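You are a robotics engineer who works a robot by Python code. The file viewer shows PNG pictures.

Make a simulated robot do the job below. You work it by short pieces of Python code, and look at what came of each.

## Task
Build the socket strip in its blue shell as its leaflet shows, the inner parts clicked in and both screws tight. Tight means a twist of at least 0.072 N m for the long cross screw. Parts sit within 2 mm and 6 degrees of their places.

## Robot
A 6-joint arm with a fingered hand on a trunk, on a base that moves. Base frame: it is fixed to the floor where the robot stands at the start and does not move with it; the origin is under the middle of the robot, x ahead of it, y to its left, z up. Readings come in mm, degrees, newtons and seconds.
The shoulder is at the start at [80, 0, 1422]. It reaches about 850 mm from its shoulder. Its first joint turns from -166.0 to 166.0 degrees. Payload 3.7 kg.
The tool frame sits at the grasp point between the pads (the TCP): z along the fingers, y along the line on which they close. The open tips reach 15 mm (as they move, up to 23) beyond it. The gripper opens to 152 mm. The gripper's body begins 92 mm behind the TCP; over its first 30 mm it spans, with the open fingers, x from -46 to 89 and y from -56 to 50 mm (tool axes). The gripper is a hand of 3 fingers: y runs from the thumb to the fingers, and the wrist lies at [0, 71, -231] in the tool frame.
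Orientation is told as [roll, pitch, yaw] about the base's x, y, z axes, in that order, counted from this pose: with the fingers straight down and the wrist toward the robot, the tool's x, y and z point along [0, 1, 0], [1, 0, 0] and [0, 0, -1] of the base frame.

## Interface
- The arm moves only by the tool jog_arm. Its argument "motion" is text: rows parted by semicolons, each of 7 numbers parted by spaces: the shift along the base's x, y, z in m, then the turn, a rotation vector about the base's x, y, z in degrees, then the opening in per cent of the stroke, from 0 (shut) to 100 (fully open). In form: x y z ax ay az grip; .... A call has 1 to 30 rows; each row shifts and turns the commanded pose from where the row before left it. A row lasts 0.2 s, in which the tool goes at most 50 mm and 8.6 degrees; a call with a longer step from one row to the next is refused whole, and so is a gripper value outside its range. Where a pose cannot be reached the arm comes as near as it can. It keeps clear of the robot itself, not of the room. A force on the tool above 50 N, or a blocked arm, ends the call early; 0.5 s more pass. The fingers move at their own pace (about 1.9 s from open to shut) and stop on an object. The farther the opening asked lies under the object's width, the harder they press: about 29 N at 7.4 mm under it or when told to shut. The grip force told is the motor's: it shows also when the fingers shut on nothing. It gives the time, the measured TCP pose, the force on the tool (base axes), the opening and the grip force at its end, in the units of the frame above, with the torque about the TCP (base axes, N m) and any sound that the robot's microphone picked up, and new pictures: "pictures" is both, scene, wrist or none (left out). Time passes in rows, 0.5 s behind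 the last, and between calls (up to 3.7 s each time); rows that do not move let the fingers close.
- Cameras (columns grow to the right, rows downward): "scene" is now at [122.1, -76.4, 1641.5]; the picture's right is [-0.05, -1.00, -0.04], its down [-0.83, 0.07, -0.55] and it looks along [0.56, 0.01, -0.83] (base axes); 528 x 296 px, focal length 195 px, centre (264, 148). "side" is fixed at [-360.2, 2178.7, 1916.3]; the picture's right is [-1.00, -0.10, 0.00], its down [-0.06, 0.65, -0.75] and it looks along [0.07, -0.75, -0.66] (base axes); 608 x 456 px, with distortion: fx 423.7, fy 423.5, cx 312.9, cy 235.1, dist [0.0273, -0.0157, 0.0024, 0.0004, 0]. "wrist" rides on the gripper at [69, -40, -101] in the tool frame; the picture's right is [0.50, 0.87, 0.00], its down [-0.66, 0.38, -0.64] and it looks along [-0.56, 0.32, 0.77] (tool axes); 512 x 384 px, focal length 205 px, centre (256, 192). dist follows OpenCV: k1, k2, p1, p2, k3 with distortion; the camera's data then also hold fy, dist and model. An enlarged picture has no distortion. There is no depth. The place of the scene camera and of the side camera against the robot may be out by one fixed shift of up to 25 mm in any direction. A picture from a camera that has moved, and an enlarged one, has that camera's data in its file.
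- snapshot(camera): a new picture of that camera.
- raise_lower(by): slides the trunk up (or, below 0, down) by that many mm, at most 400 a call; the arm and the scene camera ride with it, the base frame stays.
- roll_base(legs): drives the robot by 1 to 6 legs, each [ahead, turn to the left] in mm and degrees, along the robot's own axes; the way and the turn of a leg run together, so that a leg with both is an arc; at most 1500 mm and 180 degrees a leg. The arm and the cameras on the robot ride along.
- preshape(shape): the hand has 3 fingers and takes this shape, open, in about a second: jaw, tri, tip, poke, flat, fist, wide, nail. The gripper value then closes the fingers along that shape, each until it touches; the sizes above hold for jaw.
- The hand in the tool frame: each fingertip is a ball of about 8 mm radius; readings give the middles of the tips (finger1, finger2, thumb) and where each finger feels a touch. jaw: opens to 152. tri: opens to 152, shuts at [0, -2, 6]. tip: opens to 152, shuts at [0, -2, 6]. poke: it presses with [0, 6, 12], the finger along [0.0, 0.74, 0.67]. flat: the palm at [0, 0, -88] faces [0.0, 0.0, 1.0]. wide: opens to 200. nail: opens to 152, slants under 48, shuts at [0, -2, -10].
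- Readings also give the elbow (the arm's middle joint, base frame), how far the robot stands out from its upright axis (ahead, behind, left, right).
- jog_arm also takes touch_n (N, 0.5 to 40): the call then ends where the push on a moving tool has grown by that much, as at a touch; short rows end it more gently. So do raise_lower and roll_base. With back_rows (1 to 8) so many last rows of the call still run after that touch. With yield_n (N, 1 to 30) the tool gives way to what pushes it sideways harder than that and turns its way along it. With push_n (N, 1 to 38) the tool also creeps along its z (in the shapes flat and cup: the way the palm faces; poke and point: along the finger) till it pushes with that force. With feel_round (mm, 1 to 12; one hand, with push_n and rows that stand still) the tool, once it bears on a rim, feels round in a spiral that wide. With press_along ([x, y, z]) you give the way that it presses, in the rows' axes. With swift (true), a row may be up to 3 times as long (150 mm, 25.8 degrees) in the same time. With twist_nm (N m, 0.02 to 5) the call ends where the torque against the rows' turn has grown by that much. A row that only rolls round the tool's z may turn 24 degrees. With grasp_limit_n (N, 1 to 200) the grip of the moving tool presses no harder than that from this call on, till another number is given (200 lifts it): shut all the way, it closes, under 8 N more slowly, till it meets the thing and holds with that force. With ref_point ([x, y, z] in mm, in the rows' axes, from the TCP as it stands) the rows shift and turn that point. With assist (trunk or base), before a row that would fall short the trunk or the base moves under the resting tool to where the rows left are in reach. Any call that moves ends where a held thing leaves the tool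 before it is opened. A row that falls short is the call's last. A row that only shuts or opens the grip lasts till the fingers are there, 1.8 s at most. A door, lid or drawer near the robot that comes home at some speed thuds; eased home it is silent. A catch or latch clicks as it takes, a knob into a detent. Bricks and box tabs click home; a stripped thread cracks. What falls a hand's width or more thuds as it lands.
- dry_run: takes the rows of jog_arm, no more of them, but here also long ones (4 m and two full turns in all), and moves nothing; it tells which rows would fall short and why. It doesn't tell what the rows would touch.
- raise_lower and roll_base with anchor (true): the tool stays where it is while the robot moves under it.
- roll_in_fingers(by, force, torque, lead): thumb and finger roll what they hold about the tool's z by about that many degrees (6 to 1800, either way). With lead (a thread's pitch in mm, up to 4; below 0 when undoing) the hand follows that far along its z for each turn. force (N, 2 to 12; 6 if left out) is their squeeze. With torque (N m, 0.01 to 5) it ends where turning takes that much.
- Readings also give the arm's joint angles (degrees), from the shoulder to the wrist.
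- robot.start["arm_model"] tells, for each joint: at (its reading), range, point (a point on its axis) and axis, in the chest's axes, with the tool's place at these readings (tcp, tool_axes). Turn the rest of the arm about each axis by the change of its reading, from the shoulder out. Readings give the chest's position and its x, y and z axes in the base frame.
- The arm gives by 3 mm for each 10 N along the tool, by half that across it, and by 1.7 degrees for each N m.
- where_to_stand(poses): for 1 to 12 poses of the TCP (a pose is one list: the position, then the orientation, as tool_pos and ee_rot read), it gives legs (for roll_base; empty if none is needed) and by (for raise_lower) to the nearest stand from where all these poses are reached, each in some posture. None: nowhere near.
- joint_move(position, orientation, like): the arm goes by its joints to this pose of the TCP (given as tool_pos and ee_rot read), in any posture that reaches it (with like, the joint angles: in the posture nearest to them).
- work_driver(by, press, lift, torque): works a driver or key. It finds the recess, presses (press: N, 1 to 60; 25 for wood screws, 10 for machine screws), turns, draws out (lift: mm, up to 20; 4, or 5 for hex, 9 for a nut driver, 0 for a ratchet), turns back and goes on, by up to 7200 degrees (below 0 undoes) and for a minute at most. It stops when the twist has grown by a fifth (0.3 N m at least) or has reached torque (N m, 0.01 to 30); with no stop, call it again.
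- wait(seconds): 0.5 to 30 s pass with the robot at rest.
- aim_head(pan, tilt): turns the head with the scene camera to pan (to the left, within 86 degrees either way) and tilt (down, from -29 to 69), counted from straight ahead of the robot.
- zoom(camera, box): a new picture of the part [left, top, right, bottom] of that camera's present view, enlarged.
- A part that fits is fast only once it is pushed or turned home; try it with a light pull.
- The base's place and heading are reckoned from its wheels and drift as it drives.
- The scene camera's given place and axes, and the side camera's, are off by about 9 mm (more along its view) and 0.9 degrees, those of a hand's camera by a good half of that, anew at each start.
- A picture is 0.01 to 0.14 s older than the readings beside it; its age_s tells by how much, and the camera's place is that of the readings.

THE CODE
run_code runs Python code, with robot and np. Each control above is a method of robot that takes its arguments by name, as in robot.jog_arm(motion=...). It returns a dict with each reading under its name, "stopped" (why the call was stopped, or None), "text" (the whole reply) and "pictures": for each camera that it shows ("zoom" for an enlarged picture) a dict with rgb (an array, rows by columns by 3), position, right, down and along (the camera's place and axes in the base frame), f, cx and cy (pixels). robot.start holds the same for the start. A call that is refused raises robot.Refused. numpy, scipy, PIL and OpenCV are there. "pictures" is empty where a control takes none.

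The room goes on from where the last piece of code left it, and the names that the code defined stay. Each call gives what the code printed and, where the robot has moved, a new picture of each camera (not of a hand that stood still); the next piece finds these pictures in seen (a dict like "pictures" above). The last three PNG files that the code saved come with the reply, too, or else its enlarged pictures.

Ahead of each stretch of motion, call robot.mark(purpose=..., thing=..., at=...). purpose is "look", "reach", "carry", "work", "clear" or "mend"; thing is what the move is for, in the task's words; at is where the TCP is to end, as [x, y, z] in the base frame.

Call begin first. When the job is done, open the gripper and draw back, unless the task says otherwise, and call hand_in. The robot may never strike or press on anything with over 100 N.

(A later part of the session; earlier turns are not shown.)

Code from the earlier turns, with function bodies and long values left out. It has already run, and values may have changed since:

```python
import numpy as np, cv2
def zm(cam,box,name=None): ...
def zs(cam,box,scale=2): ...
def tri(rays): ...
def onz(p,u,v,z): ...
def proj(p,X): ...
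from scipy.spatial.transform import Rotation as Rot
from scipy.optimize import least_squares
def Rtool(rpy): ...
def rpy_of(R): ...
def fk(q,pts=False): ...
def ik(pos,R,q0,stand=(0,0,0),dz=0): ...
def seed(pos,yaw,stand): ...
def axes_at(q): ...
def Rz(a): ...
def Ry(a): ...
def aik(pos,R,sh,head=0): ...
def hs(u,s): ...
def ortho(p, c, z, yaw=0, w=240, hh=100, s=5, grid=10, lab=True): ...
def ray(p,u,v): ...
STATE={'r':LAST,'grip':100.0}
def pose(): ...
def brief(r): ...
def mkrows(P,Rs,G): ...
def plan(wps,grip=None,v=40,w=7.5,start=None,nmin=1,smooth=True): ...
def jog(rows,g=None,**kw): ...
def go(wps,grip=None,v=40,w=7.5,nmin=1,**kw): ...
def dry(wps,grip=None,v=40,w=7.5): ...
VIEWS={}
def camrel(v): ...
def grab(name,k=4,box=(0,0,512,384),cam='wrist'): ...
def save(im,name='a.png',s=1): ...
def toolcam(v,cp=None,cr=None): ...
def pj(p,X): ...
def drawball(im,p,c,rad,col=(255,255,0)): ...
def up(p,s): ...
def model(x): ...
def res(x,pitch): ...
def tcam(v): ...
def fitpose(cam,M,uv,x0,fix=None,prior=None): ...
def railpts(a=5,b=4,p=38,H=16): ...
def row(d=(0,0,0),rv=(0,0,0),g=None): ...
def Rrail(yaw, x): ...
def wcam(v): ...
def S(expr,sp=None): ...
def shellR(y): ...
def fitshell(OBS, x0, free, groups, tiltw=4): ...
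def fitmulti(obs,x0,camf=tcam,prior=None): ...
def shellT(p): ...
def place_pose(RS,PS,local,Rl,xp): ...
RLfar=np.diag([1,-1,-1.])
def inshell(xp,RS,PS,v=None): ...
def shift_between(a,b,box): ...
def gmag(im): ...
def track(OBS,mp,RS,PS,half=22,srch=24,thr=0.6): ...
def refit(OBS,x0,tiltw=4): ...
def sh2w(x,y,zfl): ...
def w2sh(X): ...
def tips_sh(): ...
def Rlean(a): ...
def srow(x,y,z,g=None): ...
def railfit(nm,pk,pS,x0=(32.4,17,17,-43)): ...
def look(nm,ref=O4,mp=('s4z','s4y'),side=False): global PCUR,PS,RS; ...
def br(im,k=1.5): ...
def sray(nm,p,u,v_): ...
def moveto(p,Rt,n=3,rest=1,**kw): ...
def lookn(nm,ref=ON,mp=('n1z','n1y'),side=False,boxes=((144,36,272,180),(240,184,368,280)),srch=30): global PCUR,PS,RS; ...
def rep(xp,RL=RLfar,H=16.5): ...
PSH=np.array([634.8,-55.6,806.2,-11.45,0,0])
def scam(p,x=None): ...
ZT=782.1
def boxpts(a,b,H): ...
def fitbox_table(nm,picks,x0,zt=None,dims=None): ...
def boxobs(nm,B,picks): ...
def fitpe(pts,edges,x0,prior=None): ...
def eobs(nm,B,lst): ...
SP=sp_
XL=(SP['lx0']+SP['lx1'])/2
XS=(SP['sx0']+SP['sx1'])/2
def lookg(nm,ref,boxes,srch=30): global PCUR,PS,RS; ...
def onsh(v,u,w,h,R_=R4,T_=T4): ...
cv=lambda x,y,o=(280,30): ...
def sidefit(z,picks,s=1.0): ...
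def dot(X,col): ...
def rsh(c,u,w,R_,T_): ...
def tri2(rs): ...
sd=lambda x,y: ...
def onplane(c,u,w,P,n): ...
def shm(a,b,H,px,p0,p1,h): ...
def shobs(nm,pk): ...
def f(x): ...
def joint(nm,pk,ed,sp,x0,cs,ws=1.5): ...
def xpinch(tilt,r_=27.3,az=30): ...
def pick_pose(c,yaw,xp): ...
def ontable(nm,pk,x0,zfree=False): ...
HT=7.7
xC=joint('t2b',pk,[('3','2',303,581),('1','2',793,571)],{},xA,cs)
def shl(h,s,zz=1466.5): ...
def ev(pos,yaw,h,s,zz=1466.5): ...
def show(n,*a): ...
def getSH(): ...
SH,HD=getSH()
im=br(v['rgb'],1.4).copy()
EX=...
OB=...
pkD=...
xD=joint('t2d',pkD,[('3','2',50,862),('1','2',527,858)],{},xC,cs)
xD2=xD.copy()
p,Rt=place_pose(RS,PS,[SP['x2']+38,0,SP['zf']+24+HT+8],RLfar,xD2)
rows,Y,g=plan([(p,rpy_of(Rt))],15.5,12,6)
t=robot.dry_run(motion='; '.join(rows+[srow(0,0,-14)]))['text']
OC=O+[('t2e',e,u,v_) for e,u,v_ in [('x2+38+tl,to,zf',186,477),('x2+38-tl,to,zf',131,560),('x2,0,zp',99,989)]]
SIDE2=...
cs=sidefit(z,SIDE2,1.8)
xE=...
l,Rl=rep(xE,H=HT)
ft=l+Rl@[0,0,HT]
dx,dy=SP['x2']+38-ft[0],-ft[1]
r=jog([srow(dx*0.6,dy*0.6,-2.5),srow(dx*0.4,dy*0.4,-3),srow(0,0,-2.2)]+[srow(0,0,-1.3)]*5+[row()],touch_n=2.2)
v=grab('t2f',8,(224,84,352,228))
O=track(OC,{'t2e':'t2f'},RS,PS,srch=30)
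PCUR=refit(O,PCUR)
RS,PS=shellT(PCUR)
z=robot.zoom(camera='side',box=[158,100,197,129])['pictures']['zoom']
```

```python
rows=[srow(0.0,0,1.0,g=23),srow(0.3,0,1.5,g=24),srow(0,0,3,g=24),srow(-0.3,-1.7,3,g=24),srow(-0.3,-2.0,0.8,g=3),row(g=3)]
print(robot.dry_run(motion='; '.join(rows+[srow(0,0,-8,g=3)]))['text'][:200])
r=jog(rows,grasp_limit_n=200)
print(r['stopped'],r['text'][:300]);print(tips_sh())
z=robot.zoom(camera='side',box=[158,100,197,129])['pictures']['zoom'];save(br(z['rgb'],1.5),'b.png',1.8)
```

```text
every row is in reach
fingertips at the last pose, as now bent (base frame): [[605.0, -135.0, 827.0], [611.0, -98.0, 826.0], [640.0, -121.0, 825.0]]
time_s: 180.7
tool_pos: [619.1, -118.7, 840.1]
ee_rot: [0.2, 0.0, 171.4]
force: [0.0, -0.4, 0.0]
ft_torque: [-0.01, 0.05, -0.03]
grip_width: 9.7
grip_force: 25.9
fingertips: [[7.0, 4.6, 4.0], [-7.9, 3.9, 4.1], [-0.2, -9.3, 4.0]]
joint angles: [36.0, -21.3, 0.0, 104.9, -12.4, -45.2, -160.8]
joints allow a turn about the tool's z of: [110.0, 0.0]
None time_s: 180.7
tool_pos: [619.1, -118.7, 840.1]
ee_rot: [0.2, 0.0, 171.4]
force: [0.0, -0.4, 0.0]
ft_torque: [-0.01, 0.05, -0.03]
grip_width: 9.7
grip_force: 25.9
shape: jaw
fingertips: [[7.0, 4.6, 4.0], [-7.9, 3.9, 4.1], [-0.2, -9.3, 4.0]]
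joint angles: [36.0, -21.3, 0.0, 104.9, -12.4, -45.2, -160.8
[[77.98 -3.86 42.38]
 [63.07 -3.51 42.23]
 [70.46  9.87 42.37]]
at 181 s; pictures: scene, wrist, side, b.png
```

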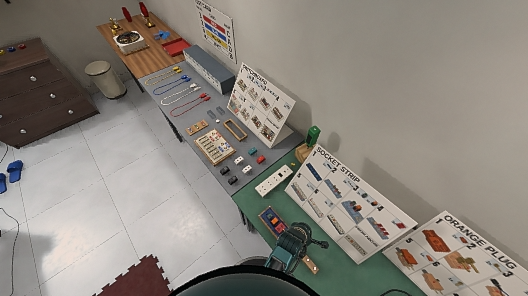

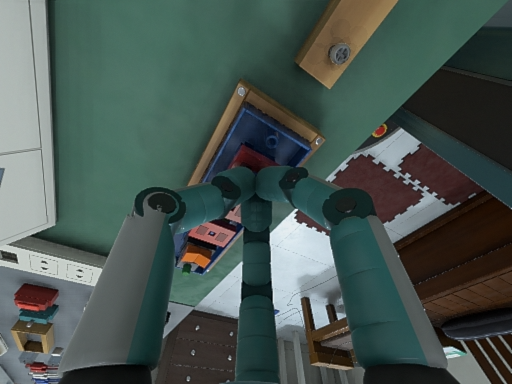

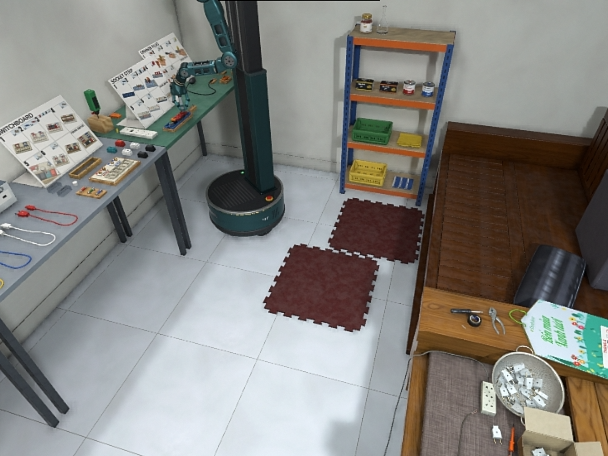

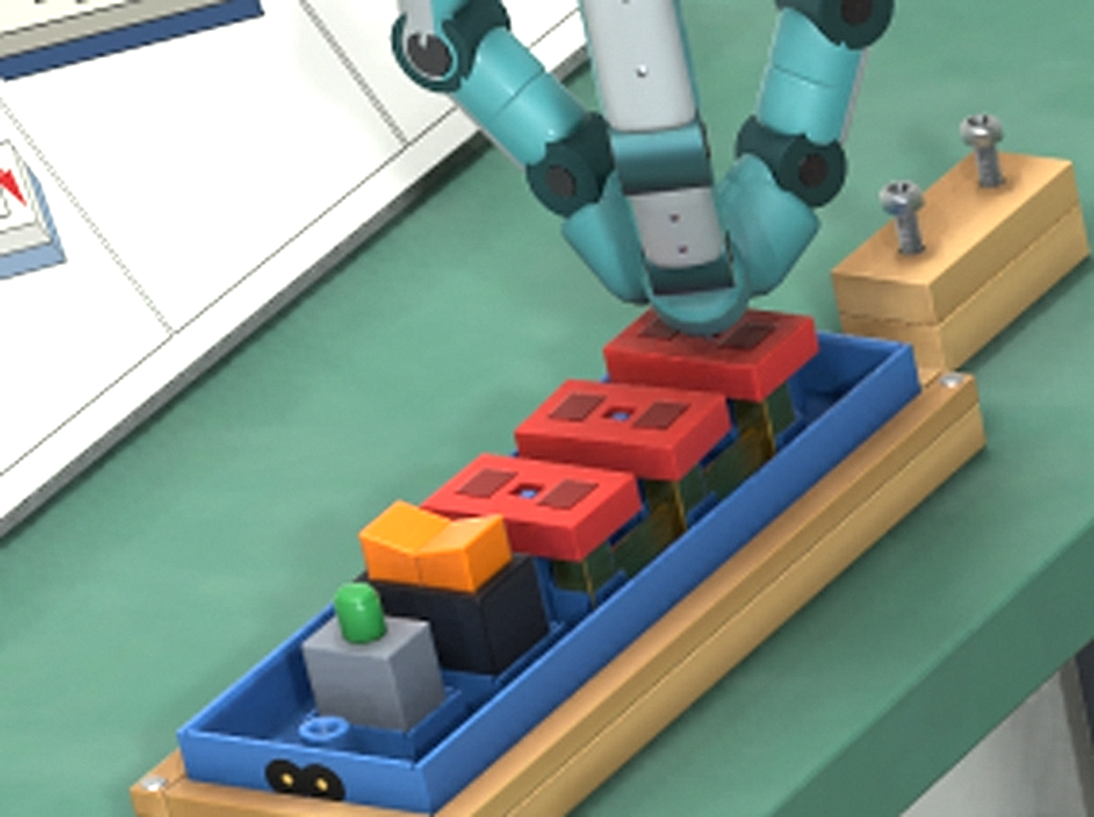

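```python
r=jog([srow(0,-0.4,-3),srow(0,0,-2.5)]+[srow(0,0,-1.2)]*6+[row()],touch_n=6)
print(r['stopped'],r['text'][:500]);print(tips_sh())
z=robot.zoom(camera='side',box=[158,100,197,129])['pictures']['zoom'];save(br(z['rgb'],1.5),'b.png',1.8)
v=grab('cov',10,(248,156,300,210),cam='scene');save(br(v['rgb'],1.0),'a.png',1.5)
z2=robot.zoom(camera='side',box=[118,116,166,152])['pictures']['zoom'];save(br(z2['rgb'],1.0),'c.png',1.8)
```

```text
time_s: 182.3
tool_pos: [618.5, -117.1, 833.6]
ee_rot: [0.2, 0.0, 171.4]
force: [-0.3, 0.3, 2.3]
ft_torque: [-0.01, -0.02, 0.0]
grip_width: 4.5
grip_force: 0.1
fingertips: [[8.5, 4.9, 6.5], [-9.0, 4.9, 6.2], [0.5, -11.2, 5.8]]
touch: [[7.1, 5.1, 16.3], [-7.8, 2.6, 16.1], [-0.6, -12.2, 16.6]]
joint angles: [36.1, -21.1, 0.0, 103.5, -12.6, -43.9, -160.6]
joints allow a turn about the tool's z of: [120.0, 0.0]
heard: snap
stopped in row 6: the force on the tool changed by as much as was asked; the commanded pose now lies on the row's line, as far along as the tool got
stopped in row 6: the force on the tool changed by as much as was asked; the commanded pose now lies on the row's line, as far along as the tool got time_s: 182.3
tool_pos: [618.5, -117.1, 833.6]
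ee_rot: [0.2, 0.0, 171.4]
force: [-0.3, 0.3, 2.3]
ft_torque: [-0.01, -0.02, 0.0]
grip_width: 4.5
grip_force: 0.1
shape: jaw
fingertips: [[8.5, 4.9, 6.5], [-9.0, 4.9, 6.2], [0.5, -11.2, 5.8]]
touch: [[7.1, 5.1, 16.3], [-7.8, 2.6, 16.1], [-0.6, -12.2, 16.6]]
joint angles: [36.1, -21.1, 0.0, 103.5, -12.6, -43.9, -160.6]
elbow: [295.5, -128.2, 1135.2]
joints allow a turn about the tool's z of: [120.0, 0.0]
trunk travel left (down, up): [-826.0, 14.0]
ro
[[78.02 -4.99 33.38]
 [60.53 -5.39 33.63]
 [69.65 10.92 34.07]]
at 182 s; pictures: scene, wrist, side, b.png, a.png, c.png
```

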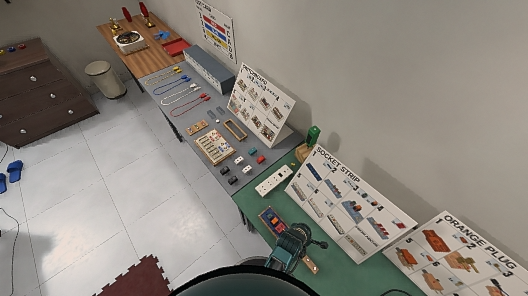

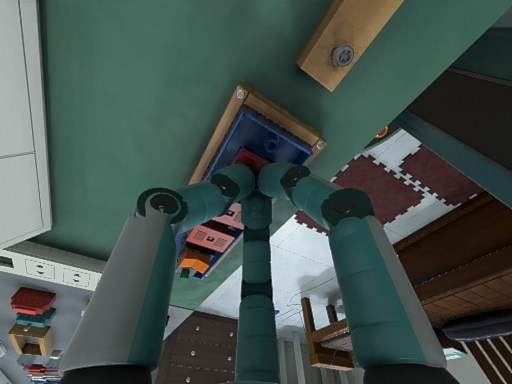

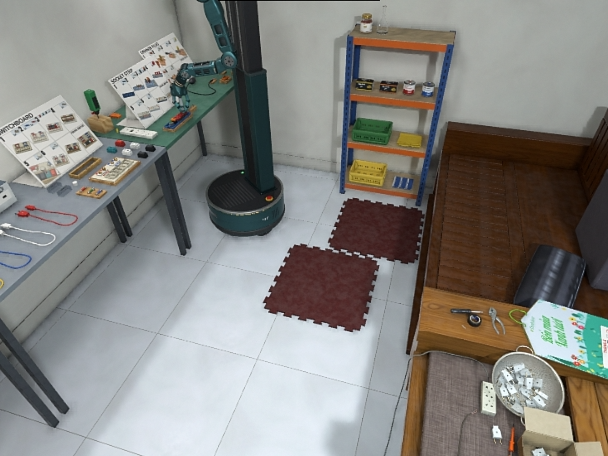

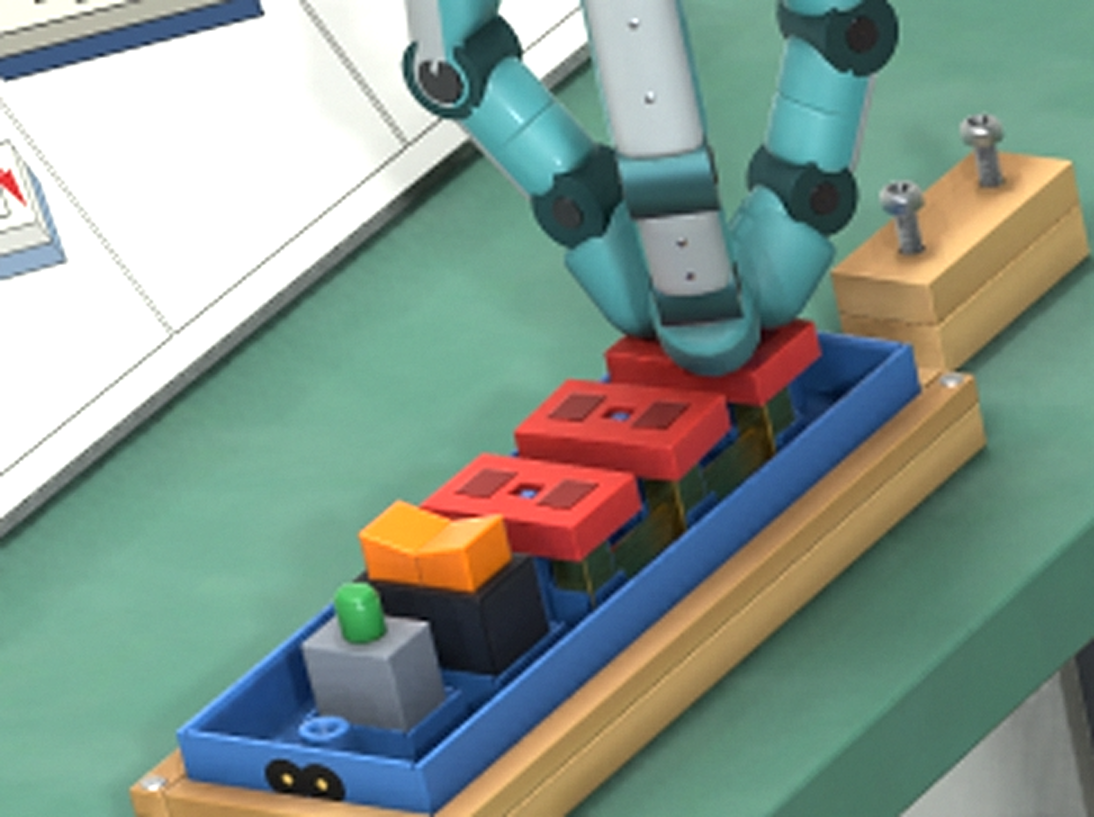

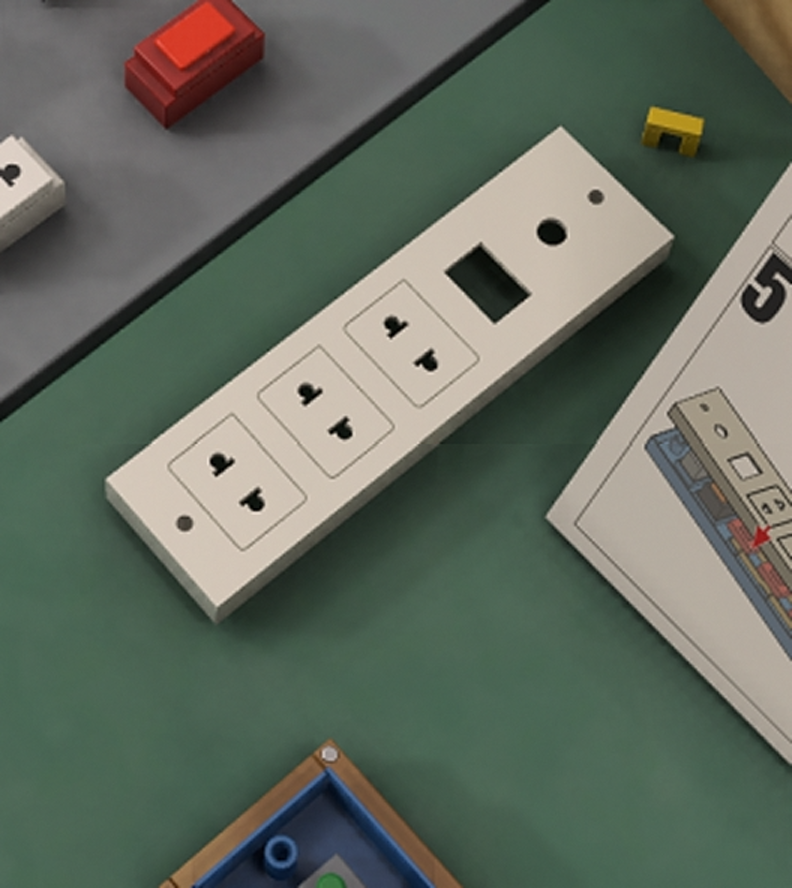

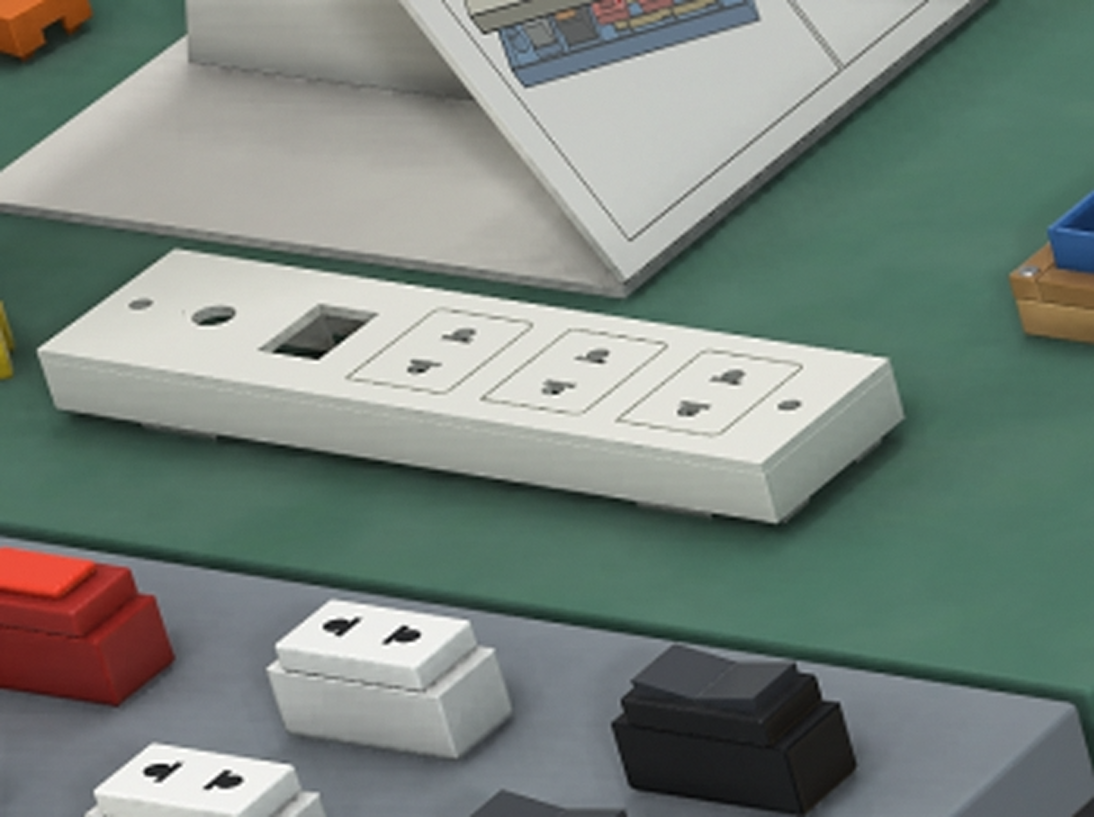

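```python
c=scam(VIEWS['cov']);q=lambda u,w:((u+0.5)/1.5-0.5,(w+0.5)/1.5-0.5)
print('shell corner scene',onz(c,*q(327,772),806.2),'wrist',RS@S('-L,W,0')+PS,'boss',onz(c,*q(280,853),806.2),RS@S('-xb,0,zb')+PS)
for H in(17,19,21):
    X=np.array([onz(c,*q(*u),ZT+H) for u in [(561,126),(675,237),(215,607),(105,483)]]);m=X.mean(0)
    l=(X[0]+X[1]-X[2]-X[3])/2;s_=(X[0]-X[1]+X[3]-X[2])/2
    print(H,m,np.linalg.norm(l).round(1),np.linalg.norm(s_).round(1),np.degrees(np.arctan2(l[1],l[0])).round(2))
H=19
for nm,u in {'hole lamp end':(596,197),'hole near':(184,523),'lamp':(552,232),'win a':(481,242),'win b':(532,294),'win c':(495,324),'win d':(443,272)}.items():
    P_=onz(c,*q(*u),ZT+H)-X.mean(0)*0;print(nm,P_.round(1))
LB=onz(c,*q(547,516),ZT+2);print('leaflet corner',LB,'yellow',onz(c,*q(672,135),ZT+5))
Pk,Rk,Tk=PCUR.copy(),RS,PS
# side camera, in the shell's own frame
RS,PS=shellT(PSH);csd=sidefit(z,SIDE2,1.8);RS,PS=Rk,Tk
cz=dict(z2)
Rr=np.c_[csd['right'],csd['down'],csd['along']]@np.c_[z['right'],z['down'],z['along']].T
for k in('right','down','along'): cz[k]=Rr@np.array(z2[k])
cz['position']=csd['position']
sp={0:(37,351),1:(175,249),2:(889,356),3:(764,464),4:(56,408),7:(778,523),6:(905,418)}
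def f(x):
    a,b,H,hs=x[3:];B=np.array([[a,b,H],[a,-b,H],[-a,-b,H],[-a,b,H],[a,b,hs],[a,-b,hs],[-a,-b,hs],[-a,b,hs]])@Rz(x[2]).T+[x[0],x[1],ZT]
    return np.r_[np.concatenate([(pj(cz,B[i])+0.5)*1.8-0.5-uv for i,uv in sp.items()]),(hs-3)*5]
s=least_squares(f,[812,107,-11,102,28,19,3]);print(s.x,s.fun.round(1))
```

```text
shell corner scene [664.42  40.54 806.2 ] wrist [675.81  47.13 806.17] boss [636.35  36.4  806.2 ] [646.63  42.16 806.16]
17 [790.58 109.62 799.1 ] 205.4 55.7 -10.62
19 [789.78 109.15 801.1 ] 204.9 55.6 -10.62
21 [788.97 108.67 803.1 ] 204.5 55.5 -10.62
hole lamp end [880.6  92.3 801.1]
hole near [699.6 126.5 801.1]
lamp [860.   96.2 801.1]
win a [841.5 112.7 801.1]
win b [836.7  87.7 801.1]
win c [819.8  90.8 801.1]
win d [824.1 115.9 801.1]
leaflet corner [782.37  40.25 784.1 ] yellow [925.18  88.86 787.1 ]
[-0.15 -0.47 -0.86  7.55 13.02 -5.82] [-0.3 -1.  -0.3  0.3 -0.4 -1.   0.4 -0.1 -0.3 -0.2  0.4  1.1  0.6  0.8]
[808.71 103.85 -12.45 102.91  27.81  18.96   3.  ] [-0.4 -0.9 -0.1  1.   1.2  2.3 -2.5 -1.8  0.3  1.1  0.3 -1.1  1.2 -0.5 -0. ]
at 182 s; pictures: none, as the robot has not moved
```

```python
CC=np.array([800.7,115.6]);YC=79.3
ty=np.array([np.cos(np.radians(YC)),np.sin(np.radians(YC))])
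gC=np.r_[CC+12.7*ty,ZT+18]
a=np.radians(HD);S2=SH+140*np.array([np.cos(a),np.sin(a),0])
print(gC,S2,aik(gC,Rtool([0,0,YC]),S2,HD),aik(gC+[0,0,28],Rtool([0,0,YC]),S2,HD))
tp,tR=pose()
wps=[(tp+[2,2,26],169),((616,-42,880),118)]
rows,Y,g=plan(wps,63,28,8.2)
rows[0]=' '.join(rows[0].split()[:6]+['3'])
t=robot.dry_run(motion='; '.join(rows))['text'];print(len(rows),t[:100]);assert t.startswith('every')
robot.mark(purpose='reach',thing='cover',at=list(gC))
r=jog(rows);print(r['stopped'],r['text'][:100])
z=robot.zoom(camera='side',box=[158,100,197,129])['pictures']['zoom'];save(br(z['rgb'],1.5),'b.png',1.8)
v=grab('ins',6,(200,60,370,252));save(br(v['rgb'],1.3),'a.png')
```

```text
[803.06 128.08 800.1 ] [ 489.81  -28.86 1465.5 ] (array([  6.25,  24.25,   0.  ,  41.85, -26.97, -96.23, -40.17]), np.float64(18.768472736472845)) (array([   6.25,   20.55,    0.  ,   54.92,  -27.76, -104.56,  -44.54]), np.float64(10.441934517922292))
9 every row is in reach
fingertips at the last pose, as now bent (base frame): [[606.0, -42.0, 874.0],
time_s: 184.7
tool_pos: [616.3, -43.0, 880.3]
ee_rot: [0.0, -0.1, 118.0]
force: [0.1, 0.9, 0.5]
ft_torque: [-0.02, 0.03, 0.01]
grip_width: 96.0
grip_force: 0.0
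fingertips: [[48.6, 28.2, 5.7], [-47.2, 28.1, 6.4], [-0.2, -57.2, 6.4]]
joint angles: [5.6, -9.4, 0.0, 104.4, -40.1, -98.5, -87.6]
joints allow a turn about the tool's z of: [30.0, -70.0]
None time_s: 184.7
tool_pos: [616.3, -43.0, 880.3]
ee_rot: [0.0, -0.1, 118.0]
force: [0.1, 0.9, 0.5]
ft_t
at 185 s; pictures: scene, wrist, side, b.png, a.png
```

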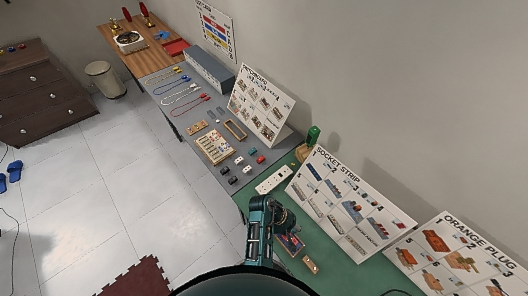

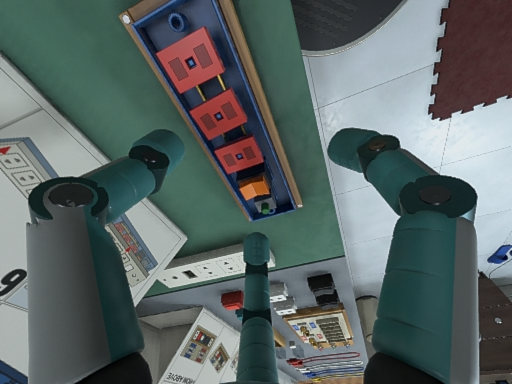

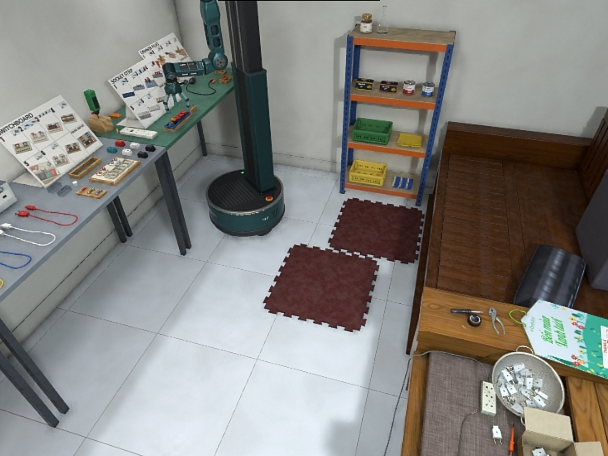

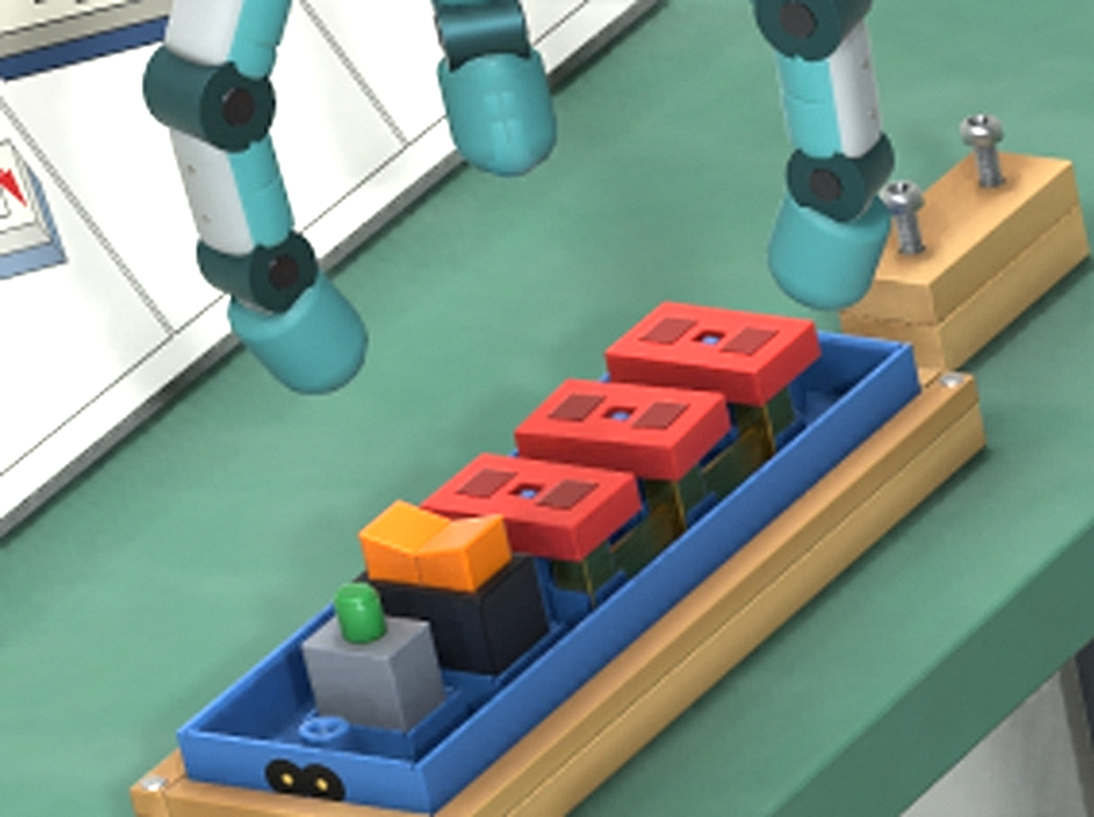

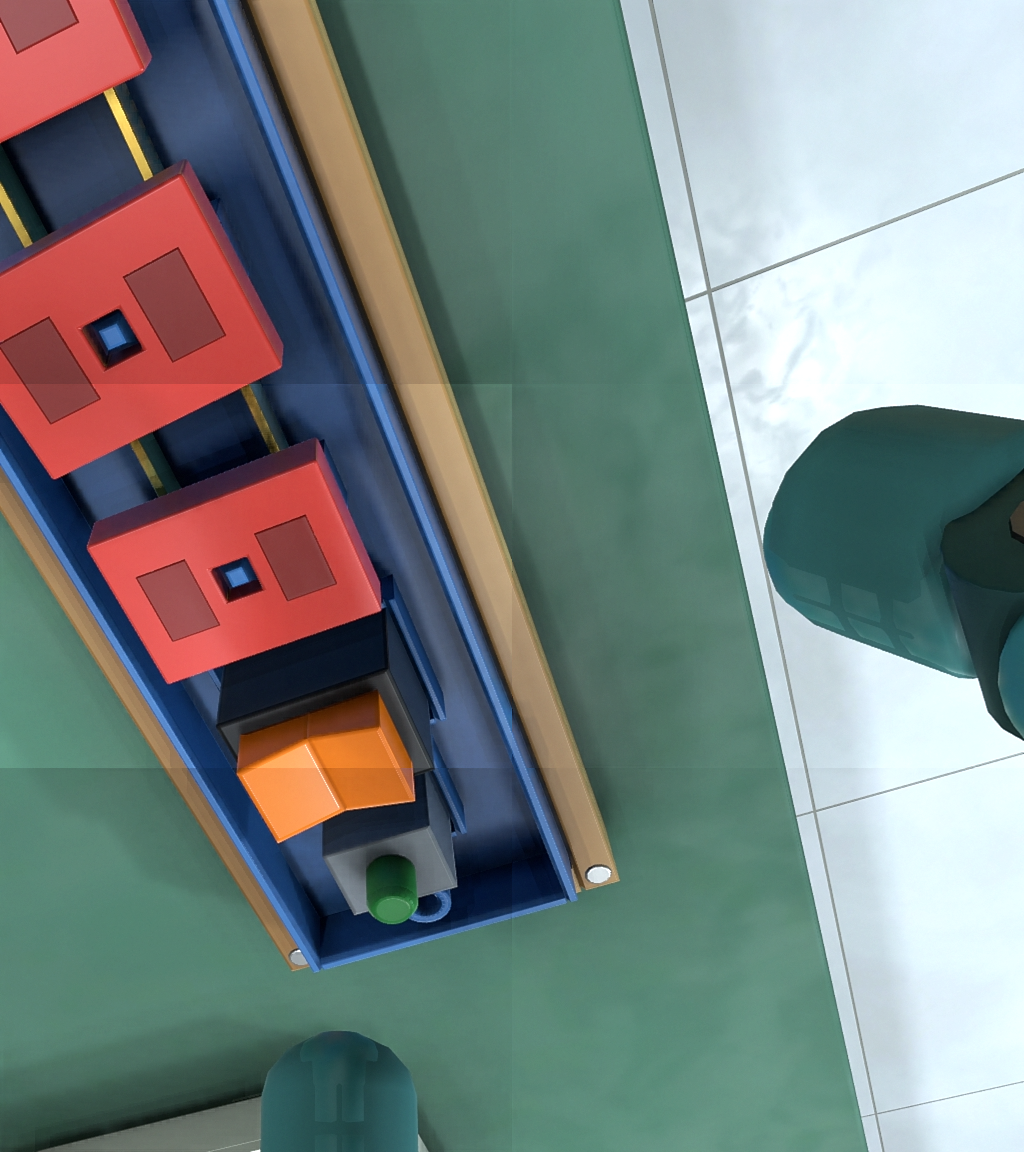

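```python
cs=sidefit(z,SIDE2,1.8)
im=cv2.resize(br(z['rgb'],1.6),None,fx=4,fy=4,interpolation=cv2.INTER_CUBIC)
for sx in(-1,1):
    for sy in(-1,1):
        for k in(-1,0,1): dot((SP['x2']+38*k+12.9*sx,17.9*sy,24.4),(255,255,0))
        dot((XL+8*sx,10*sy,23.2),(255,0,0));dot((XS+8*sx,12*sy,33.2),(0,255,255))
save(im[600:1650,600:1950],'b.png',0.85)
```

```text
[ -0.25  -0.2    0.43 -36.91 -10.7  -10.02] [-0.8 -1.2  0.3  0.4 -0.3 -0.8  0.4 -0.1 -0.3 -0.2  0.   1.1  0.7  0.7]
at 185 s; pictures: b.png
```

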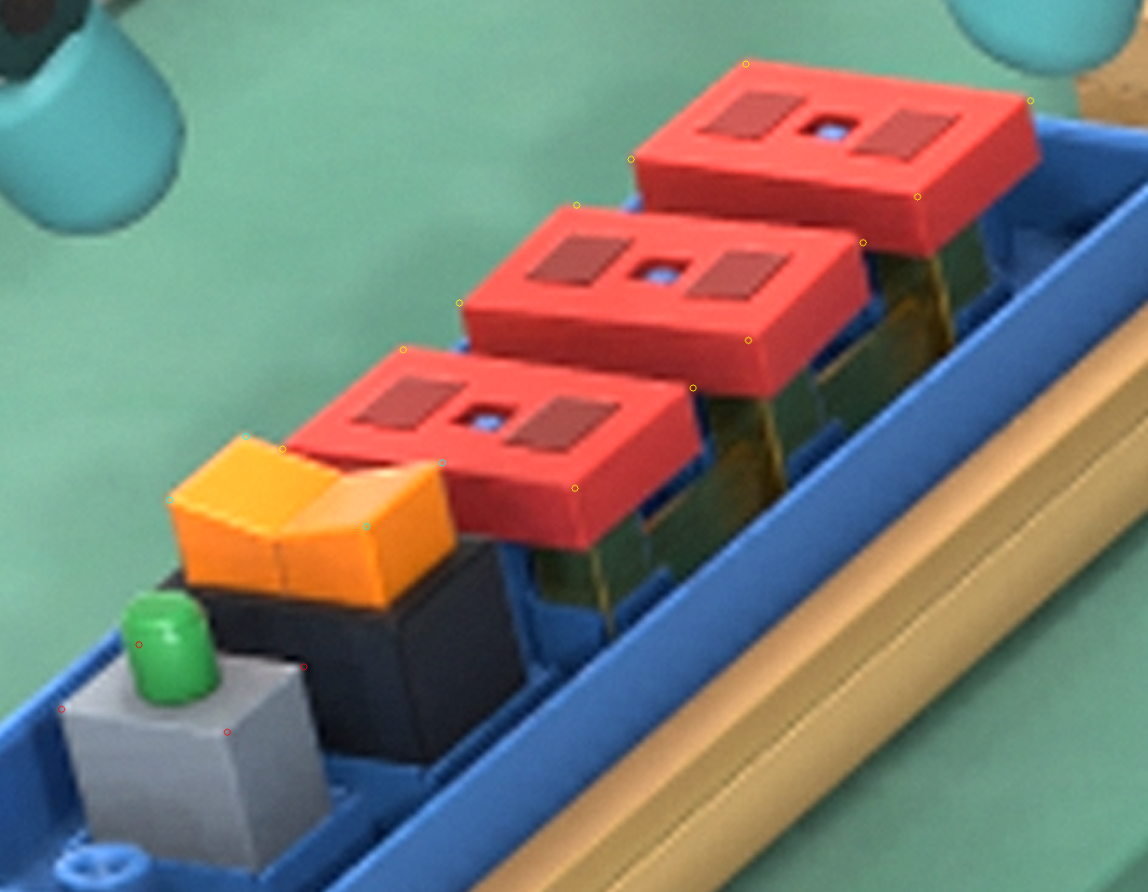

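```python
r=robot.roll_base(legs=[[140,0]]);STATE['r']=r
print(r['stopped'],r['text'][:100]);SH,HD=getSH();print(SH,HD)
tp,tR=pose()
wps=[(gC+[-20,-8,48],88),(gC+[0,0,30],YC)]
rows,Y,g=plan(wps,63,26,8.0)
print([round(aik(y[:3],Rtool(y[3:]),SH,HD)[1]) for y in Y])
t=robot.dry_run(motion='; '.join(rows))['text'];print(len(rows),t[:100]);assert t.startswith('every')
r=jog(rows);print(r['stopped'],r['text'][:330])
v=grab('c1',4,(128,0,384,288));save(br(v['rgb'],1.0),'a.png')
```

```text
None time_s: 186.5
tool_pos: [723.0, 51.5, 880.5]
ee_rot: [0.0, -0.2, 118.3]
force: [0.1, -0.2, -0.4]
ft_
[ 492.34  -27.12 1464.3 ] 40.9
[16, 14, 10, 8, 6, 7, 9]
6 every row is in reach
fingertips at the last pose, as now bent (base frame): [[760.0, 164.0, 824.0],
time_s: 188.0
tool_pos: [801.3, 125.8, 830.1]
ee_rot: [-0.1, 0.2, 78.7]
force: [-0.1, -1.0, -0.9]
ft_torque: [-0.03, -0.01, 0.0]
grip_width: 96.0
grip_force: 0.0
fingertips: [[49.3, 28.7, 6.6], [-47.2, 28.1, 6.4], [-0.2, -57.2, 6.4]]
joint angles: [6.3, 19.7, 0.0, 56.7, -27.9, -105.7, -44.6]
joints allow a turn about the tool's z of: [220.0, -120.0]
None time_s: 188.0
tool_pos: [801.3, 125.8, 830.1]
ee_rot: [-0.1, 0.2, 78.7]
force: [-0.1, -1.0, -0.9]
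ft_torque: [-0.03, -0.01, 0.0]
grip_width: 96.0
grip_force: 0.0
shape: jaw
fingertips: [[49.3, 28.7, 6.6], [-47.2, 28.1, 6.4], [-0.2, -57.2, 6.4]]
joint angles: [6.3, 19.7, 0.0, 56.7, -27.9, -105.7, -44.6]
elbow: [609.7, 53.2, 1155.
at 188 s; pictures: scene, wrist, side, a.png
```

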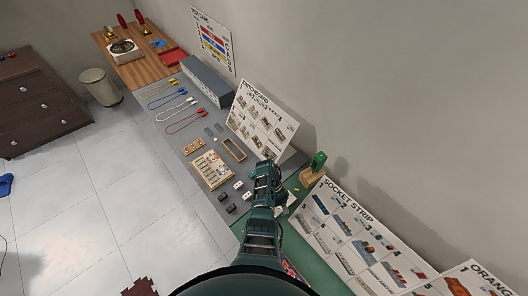

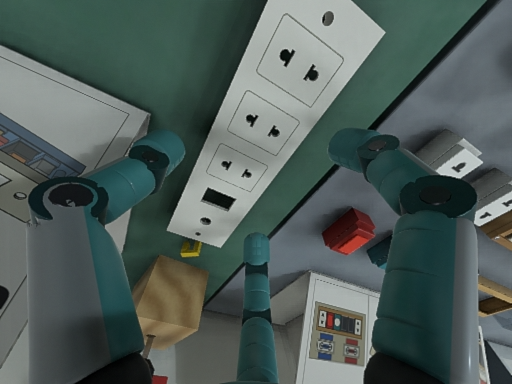

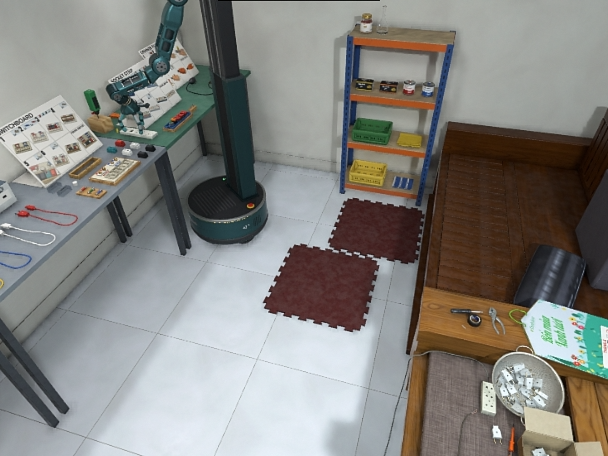

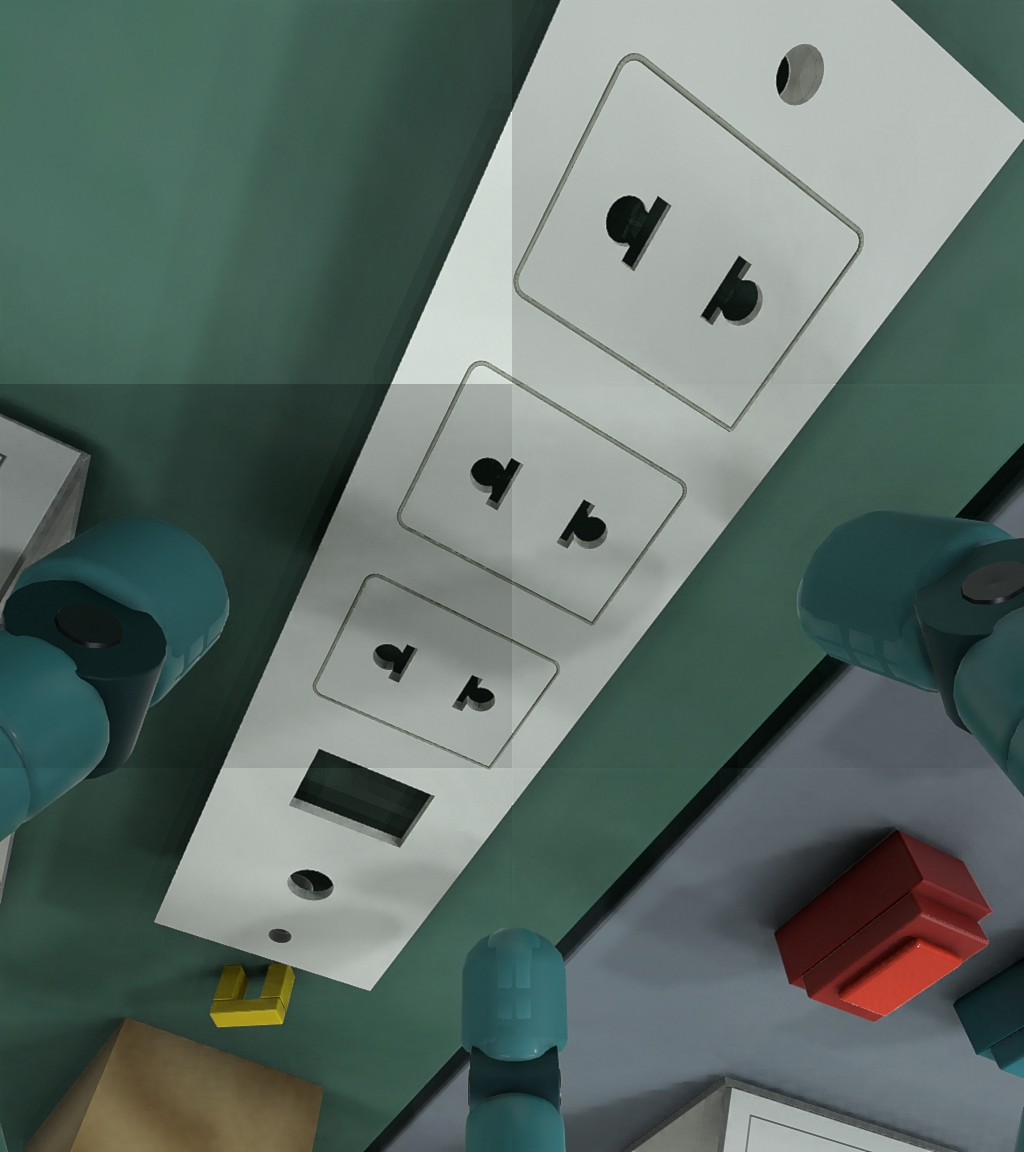

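```python
def cvm(L=102.3,W=27.9,sl=4.2,sy=6.2,wa=9,wb=13,x2c=SP['x2'],xl=XL,xs_=XS,xb=92.35):
    M={'--':(-L,-W,0),'-+':(-L,W,0),'++':(L,W,0),'+-':(L,-W,0),'h+':(xb,0,0),'h-':(-xb,0,0),'lamp':(xl,0,0),
       'w+-':(xs_+wa,-wb,0),'w++':(xs_+wa,wb,0),'w-+':(xs_-wa,wb,0),'w--':(xs_-wa,-wb,0)}
    for i in(1,2,3):
        for a,sa in(('+',1),('-',-1)):
            for b,sb in(('+',1),('-',-1)): M['s%d%s%s'%(i,a,b)]=(x2c+38*(i-2)+sa*sl,sb*sy,0)
    for k in('--','-+','++','+-'): M['b'+k]=M[k][:2]+(16,)
    return {k:np.array(v_,float) for k,v_ in M.items()}
pkc={'--':(154,922),'-+':(370,991),'h+':(800,74),'h-':(280,936),'lamp':(311,885),'w+-':(319,749),'w++':(434,796),'w-+':(401,848),'w--':(289,804),'s3+-':(671,204),'s3--':(635,270),'s3++':(739,256),'s3-+':(700,317),'s2+-':(523,463),'s2--':(498,509),'s2++':(584,499),'s2-+':(557,542),'s1+-':(418,648),'s1--':(399,682),'s1++':(472,675),'s1-+':(452,707)}
edc=[('--','+-',560,0),('--','+-',391,384),('-+','++',836,384),('-+','++',540,768),('-+','++',1023,126),('+-','++',891,0),('+-','++',1023,122)]
c=tcam(VIEWS['c1'])
def res(c,M,x,pk,ed):
    R=Rot.from_rotvec(x[3:6],degrees=True).as_matrix();e=[]
    for k,uv in pk.items(): e+=list(pj(c,R@M[k]+x[:3])-uv)
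    for A_,B_,u,v_ in ed:
        a,b=pj(c,np.array([M[A_],M[B_]])@R.T+x[:3]);t=(b-a)/np.linalg.norm(b-a);e.append(t[0]*(v_-a[1])-t[1]*(u-a[0]))
    return np.array(e)
s=least_squares(lambda x:res(c,cvm(*x[6:]),x,pkc,edc),[0,-12,29,0,0,0,102.3,27.9,4.2,6.2,9,13,SP['x2'],XL,XS],loss='soft_l1',f_scale=1.5)
print(s.x,np.abs(s.fun).mean());CM=cvm(*s.x[6:]);xc1=s.x[:6]
tp,tR=pose();print(tp+tR@xc1[:3])
```

```text
[ -2.82 -11.31  29.85  -0.38  -0.17  -0.57 102.26  28.03   4.16   5.59   8.6   12.8   32.25 -70.96 -40.94] 0.5661001150701531
[801.88 114.05 800.29]
at 188 s; pictures: none, as the robot has not moved
```

```python
d=tR@(xc1[:3]-[0,-12.7,-1.0]);print(d)
rows=[row([d[0]*a_,d[1]*a_,d[2]*b_],[0,0,0.57*a_],g=63) for a_,b_ in zip([0.5,0.5,0,0,0,0,0],[0.13,0.16,0.16,0.16,0.16,0.13,0.10])]+[row(g=63)]
r=jog(rows,touch_n=4)
print(r['stopped'],r['text'][:300])
assert not r['stopped']
r=jog([row(g=46)]*4,grasp_limit_n=10)
print(r['stopped'],r['text'][:480])
v=grab('c2',4,(128,0,384,288));save(br(v['rgb'],1.0),'a.png')
z2=robot.zoom(camera='side',box=[112,108,164,147])['pictures']['zoom'];save(br(z2['rgb'],1.0),'c.png',1.8)
```

```text
[  3.07   0.7  -30.85]
time_s: 189.8
tool_pos: [803.8, 127.3, 799.1]
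ee_rot: [-0.1, 0.3, 79.6]
force: [1.0, 0.0, 0.2]
ft_torque: [0.01, 0.01, -0.01]
grip_width: 96.0
grip_force: 0.1
fingertips: [[49.3, 28.7, 6.6], [-47.2, 28.1, 6.4], [-0.2, -57.2, 6.4]]
joint angles: [6.2, 24.3, 0.0, 41.6, -27.3, -96.0, -40.3]
joints allow a turn about the tool's z of: [230.0, -120.0]
None time_s: 189.8
tool_pos: [803.8, 127.3, 799.1]
ee_rot: [-0.1, 0.3, 79.6]
force: [1.0, 0.0, 0.2]
ft_torque: [0.01, 0.01, -0.01]
grip_width: 96.0
grip_force: 0.1
shape: jaw
fingertips: [[49.3, 28.7, 6.6], [-47.2, 28.1, 6.4], [-0.2, -57.2, 6.4]]
joint angles: [6.2, 24.3, 0.0, 41.6, -27.3, -96.0, -40.3]

time_s: 191.5
tool_pos: [804.0, 127.5, 799.3]
ee_rot: [-0.2, 0.2, 79.6]
force: [-0.2, 0.2, 0.6]
mean force: [-0.05, -0.12, -0.15]
ft_torque: [0.0, 0.02, -0.01]
grip_width: 71.7
grip_force: 7.6
fingertips: [[34.5, 20.3, 6.0], [-34.3, 19.7, 5.7], [0.0, -47.5, 5.7]]
touch: [[35.8, 13.7, 5.5], [-34.3, 15.5, 6.2], [-0.4, -40.7, 6.2]]
joint angles: [6.2, 24.2, 0.0, 41.7, -27.3, -96.1, -40.3]
joints allow a turn about the tool's z of: [230.0, -120.0]
None time_s: 191.5
tool_pos: [804.0, 127.5, 799.3]
ee_rot: [-0.2, 0.2, 79.6]
force: [-0.2, 0.2, 0.6]
mean force: [-0.05, -0.12, -0.15]
ft_torque: [0.0, 0.02, -0.01]
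grip_width: 71.7
grip_force: 7.6
shape: jaw
fingertips: [[34.5, 20.3, 6.0], [-34.3, 19.7, 5.7], [0.0, -47.5, 5.7]]
touch: [[35.8, 13.7, 5.5], [-34.3, 15.5, 6.2], [-0.4, -40.7, 6.2]]
joint angles: [6.2, 24.2, 0.0, 41.7, -27.3, -96.1, -40.3]
elbow: [631.7, 73.1, 1169.3]
joints allow a turn about the tool's z of: [230.0,
at 192 s; pictures: scene, wrist, side, a.png, c.png
```

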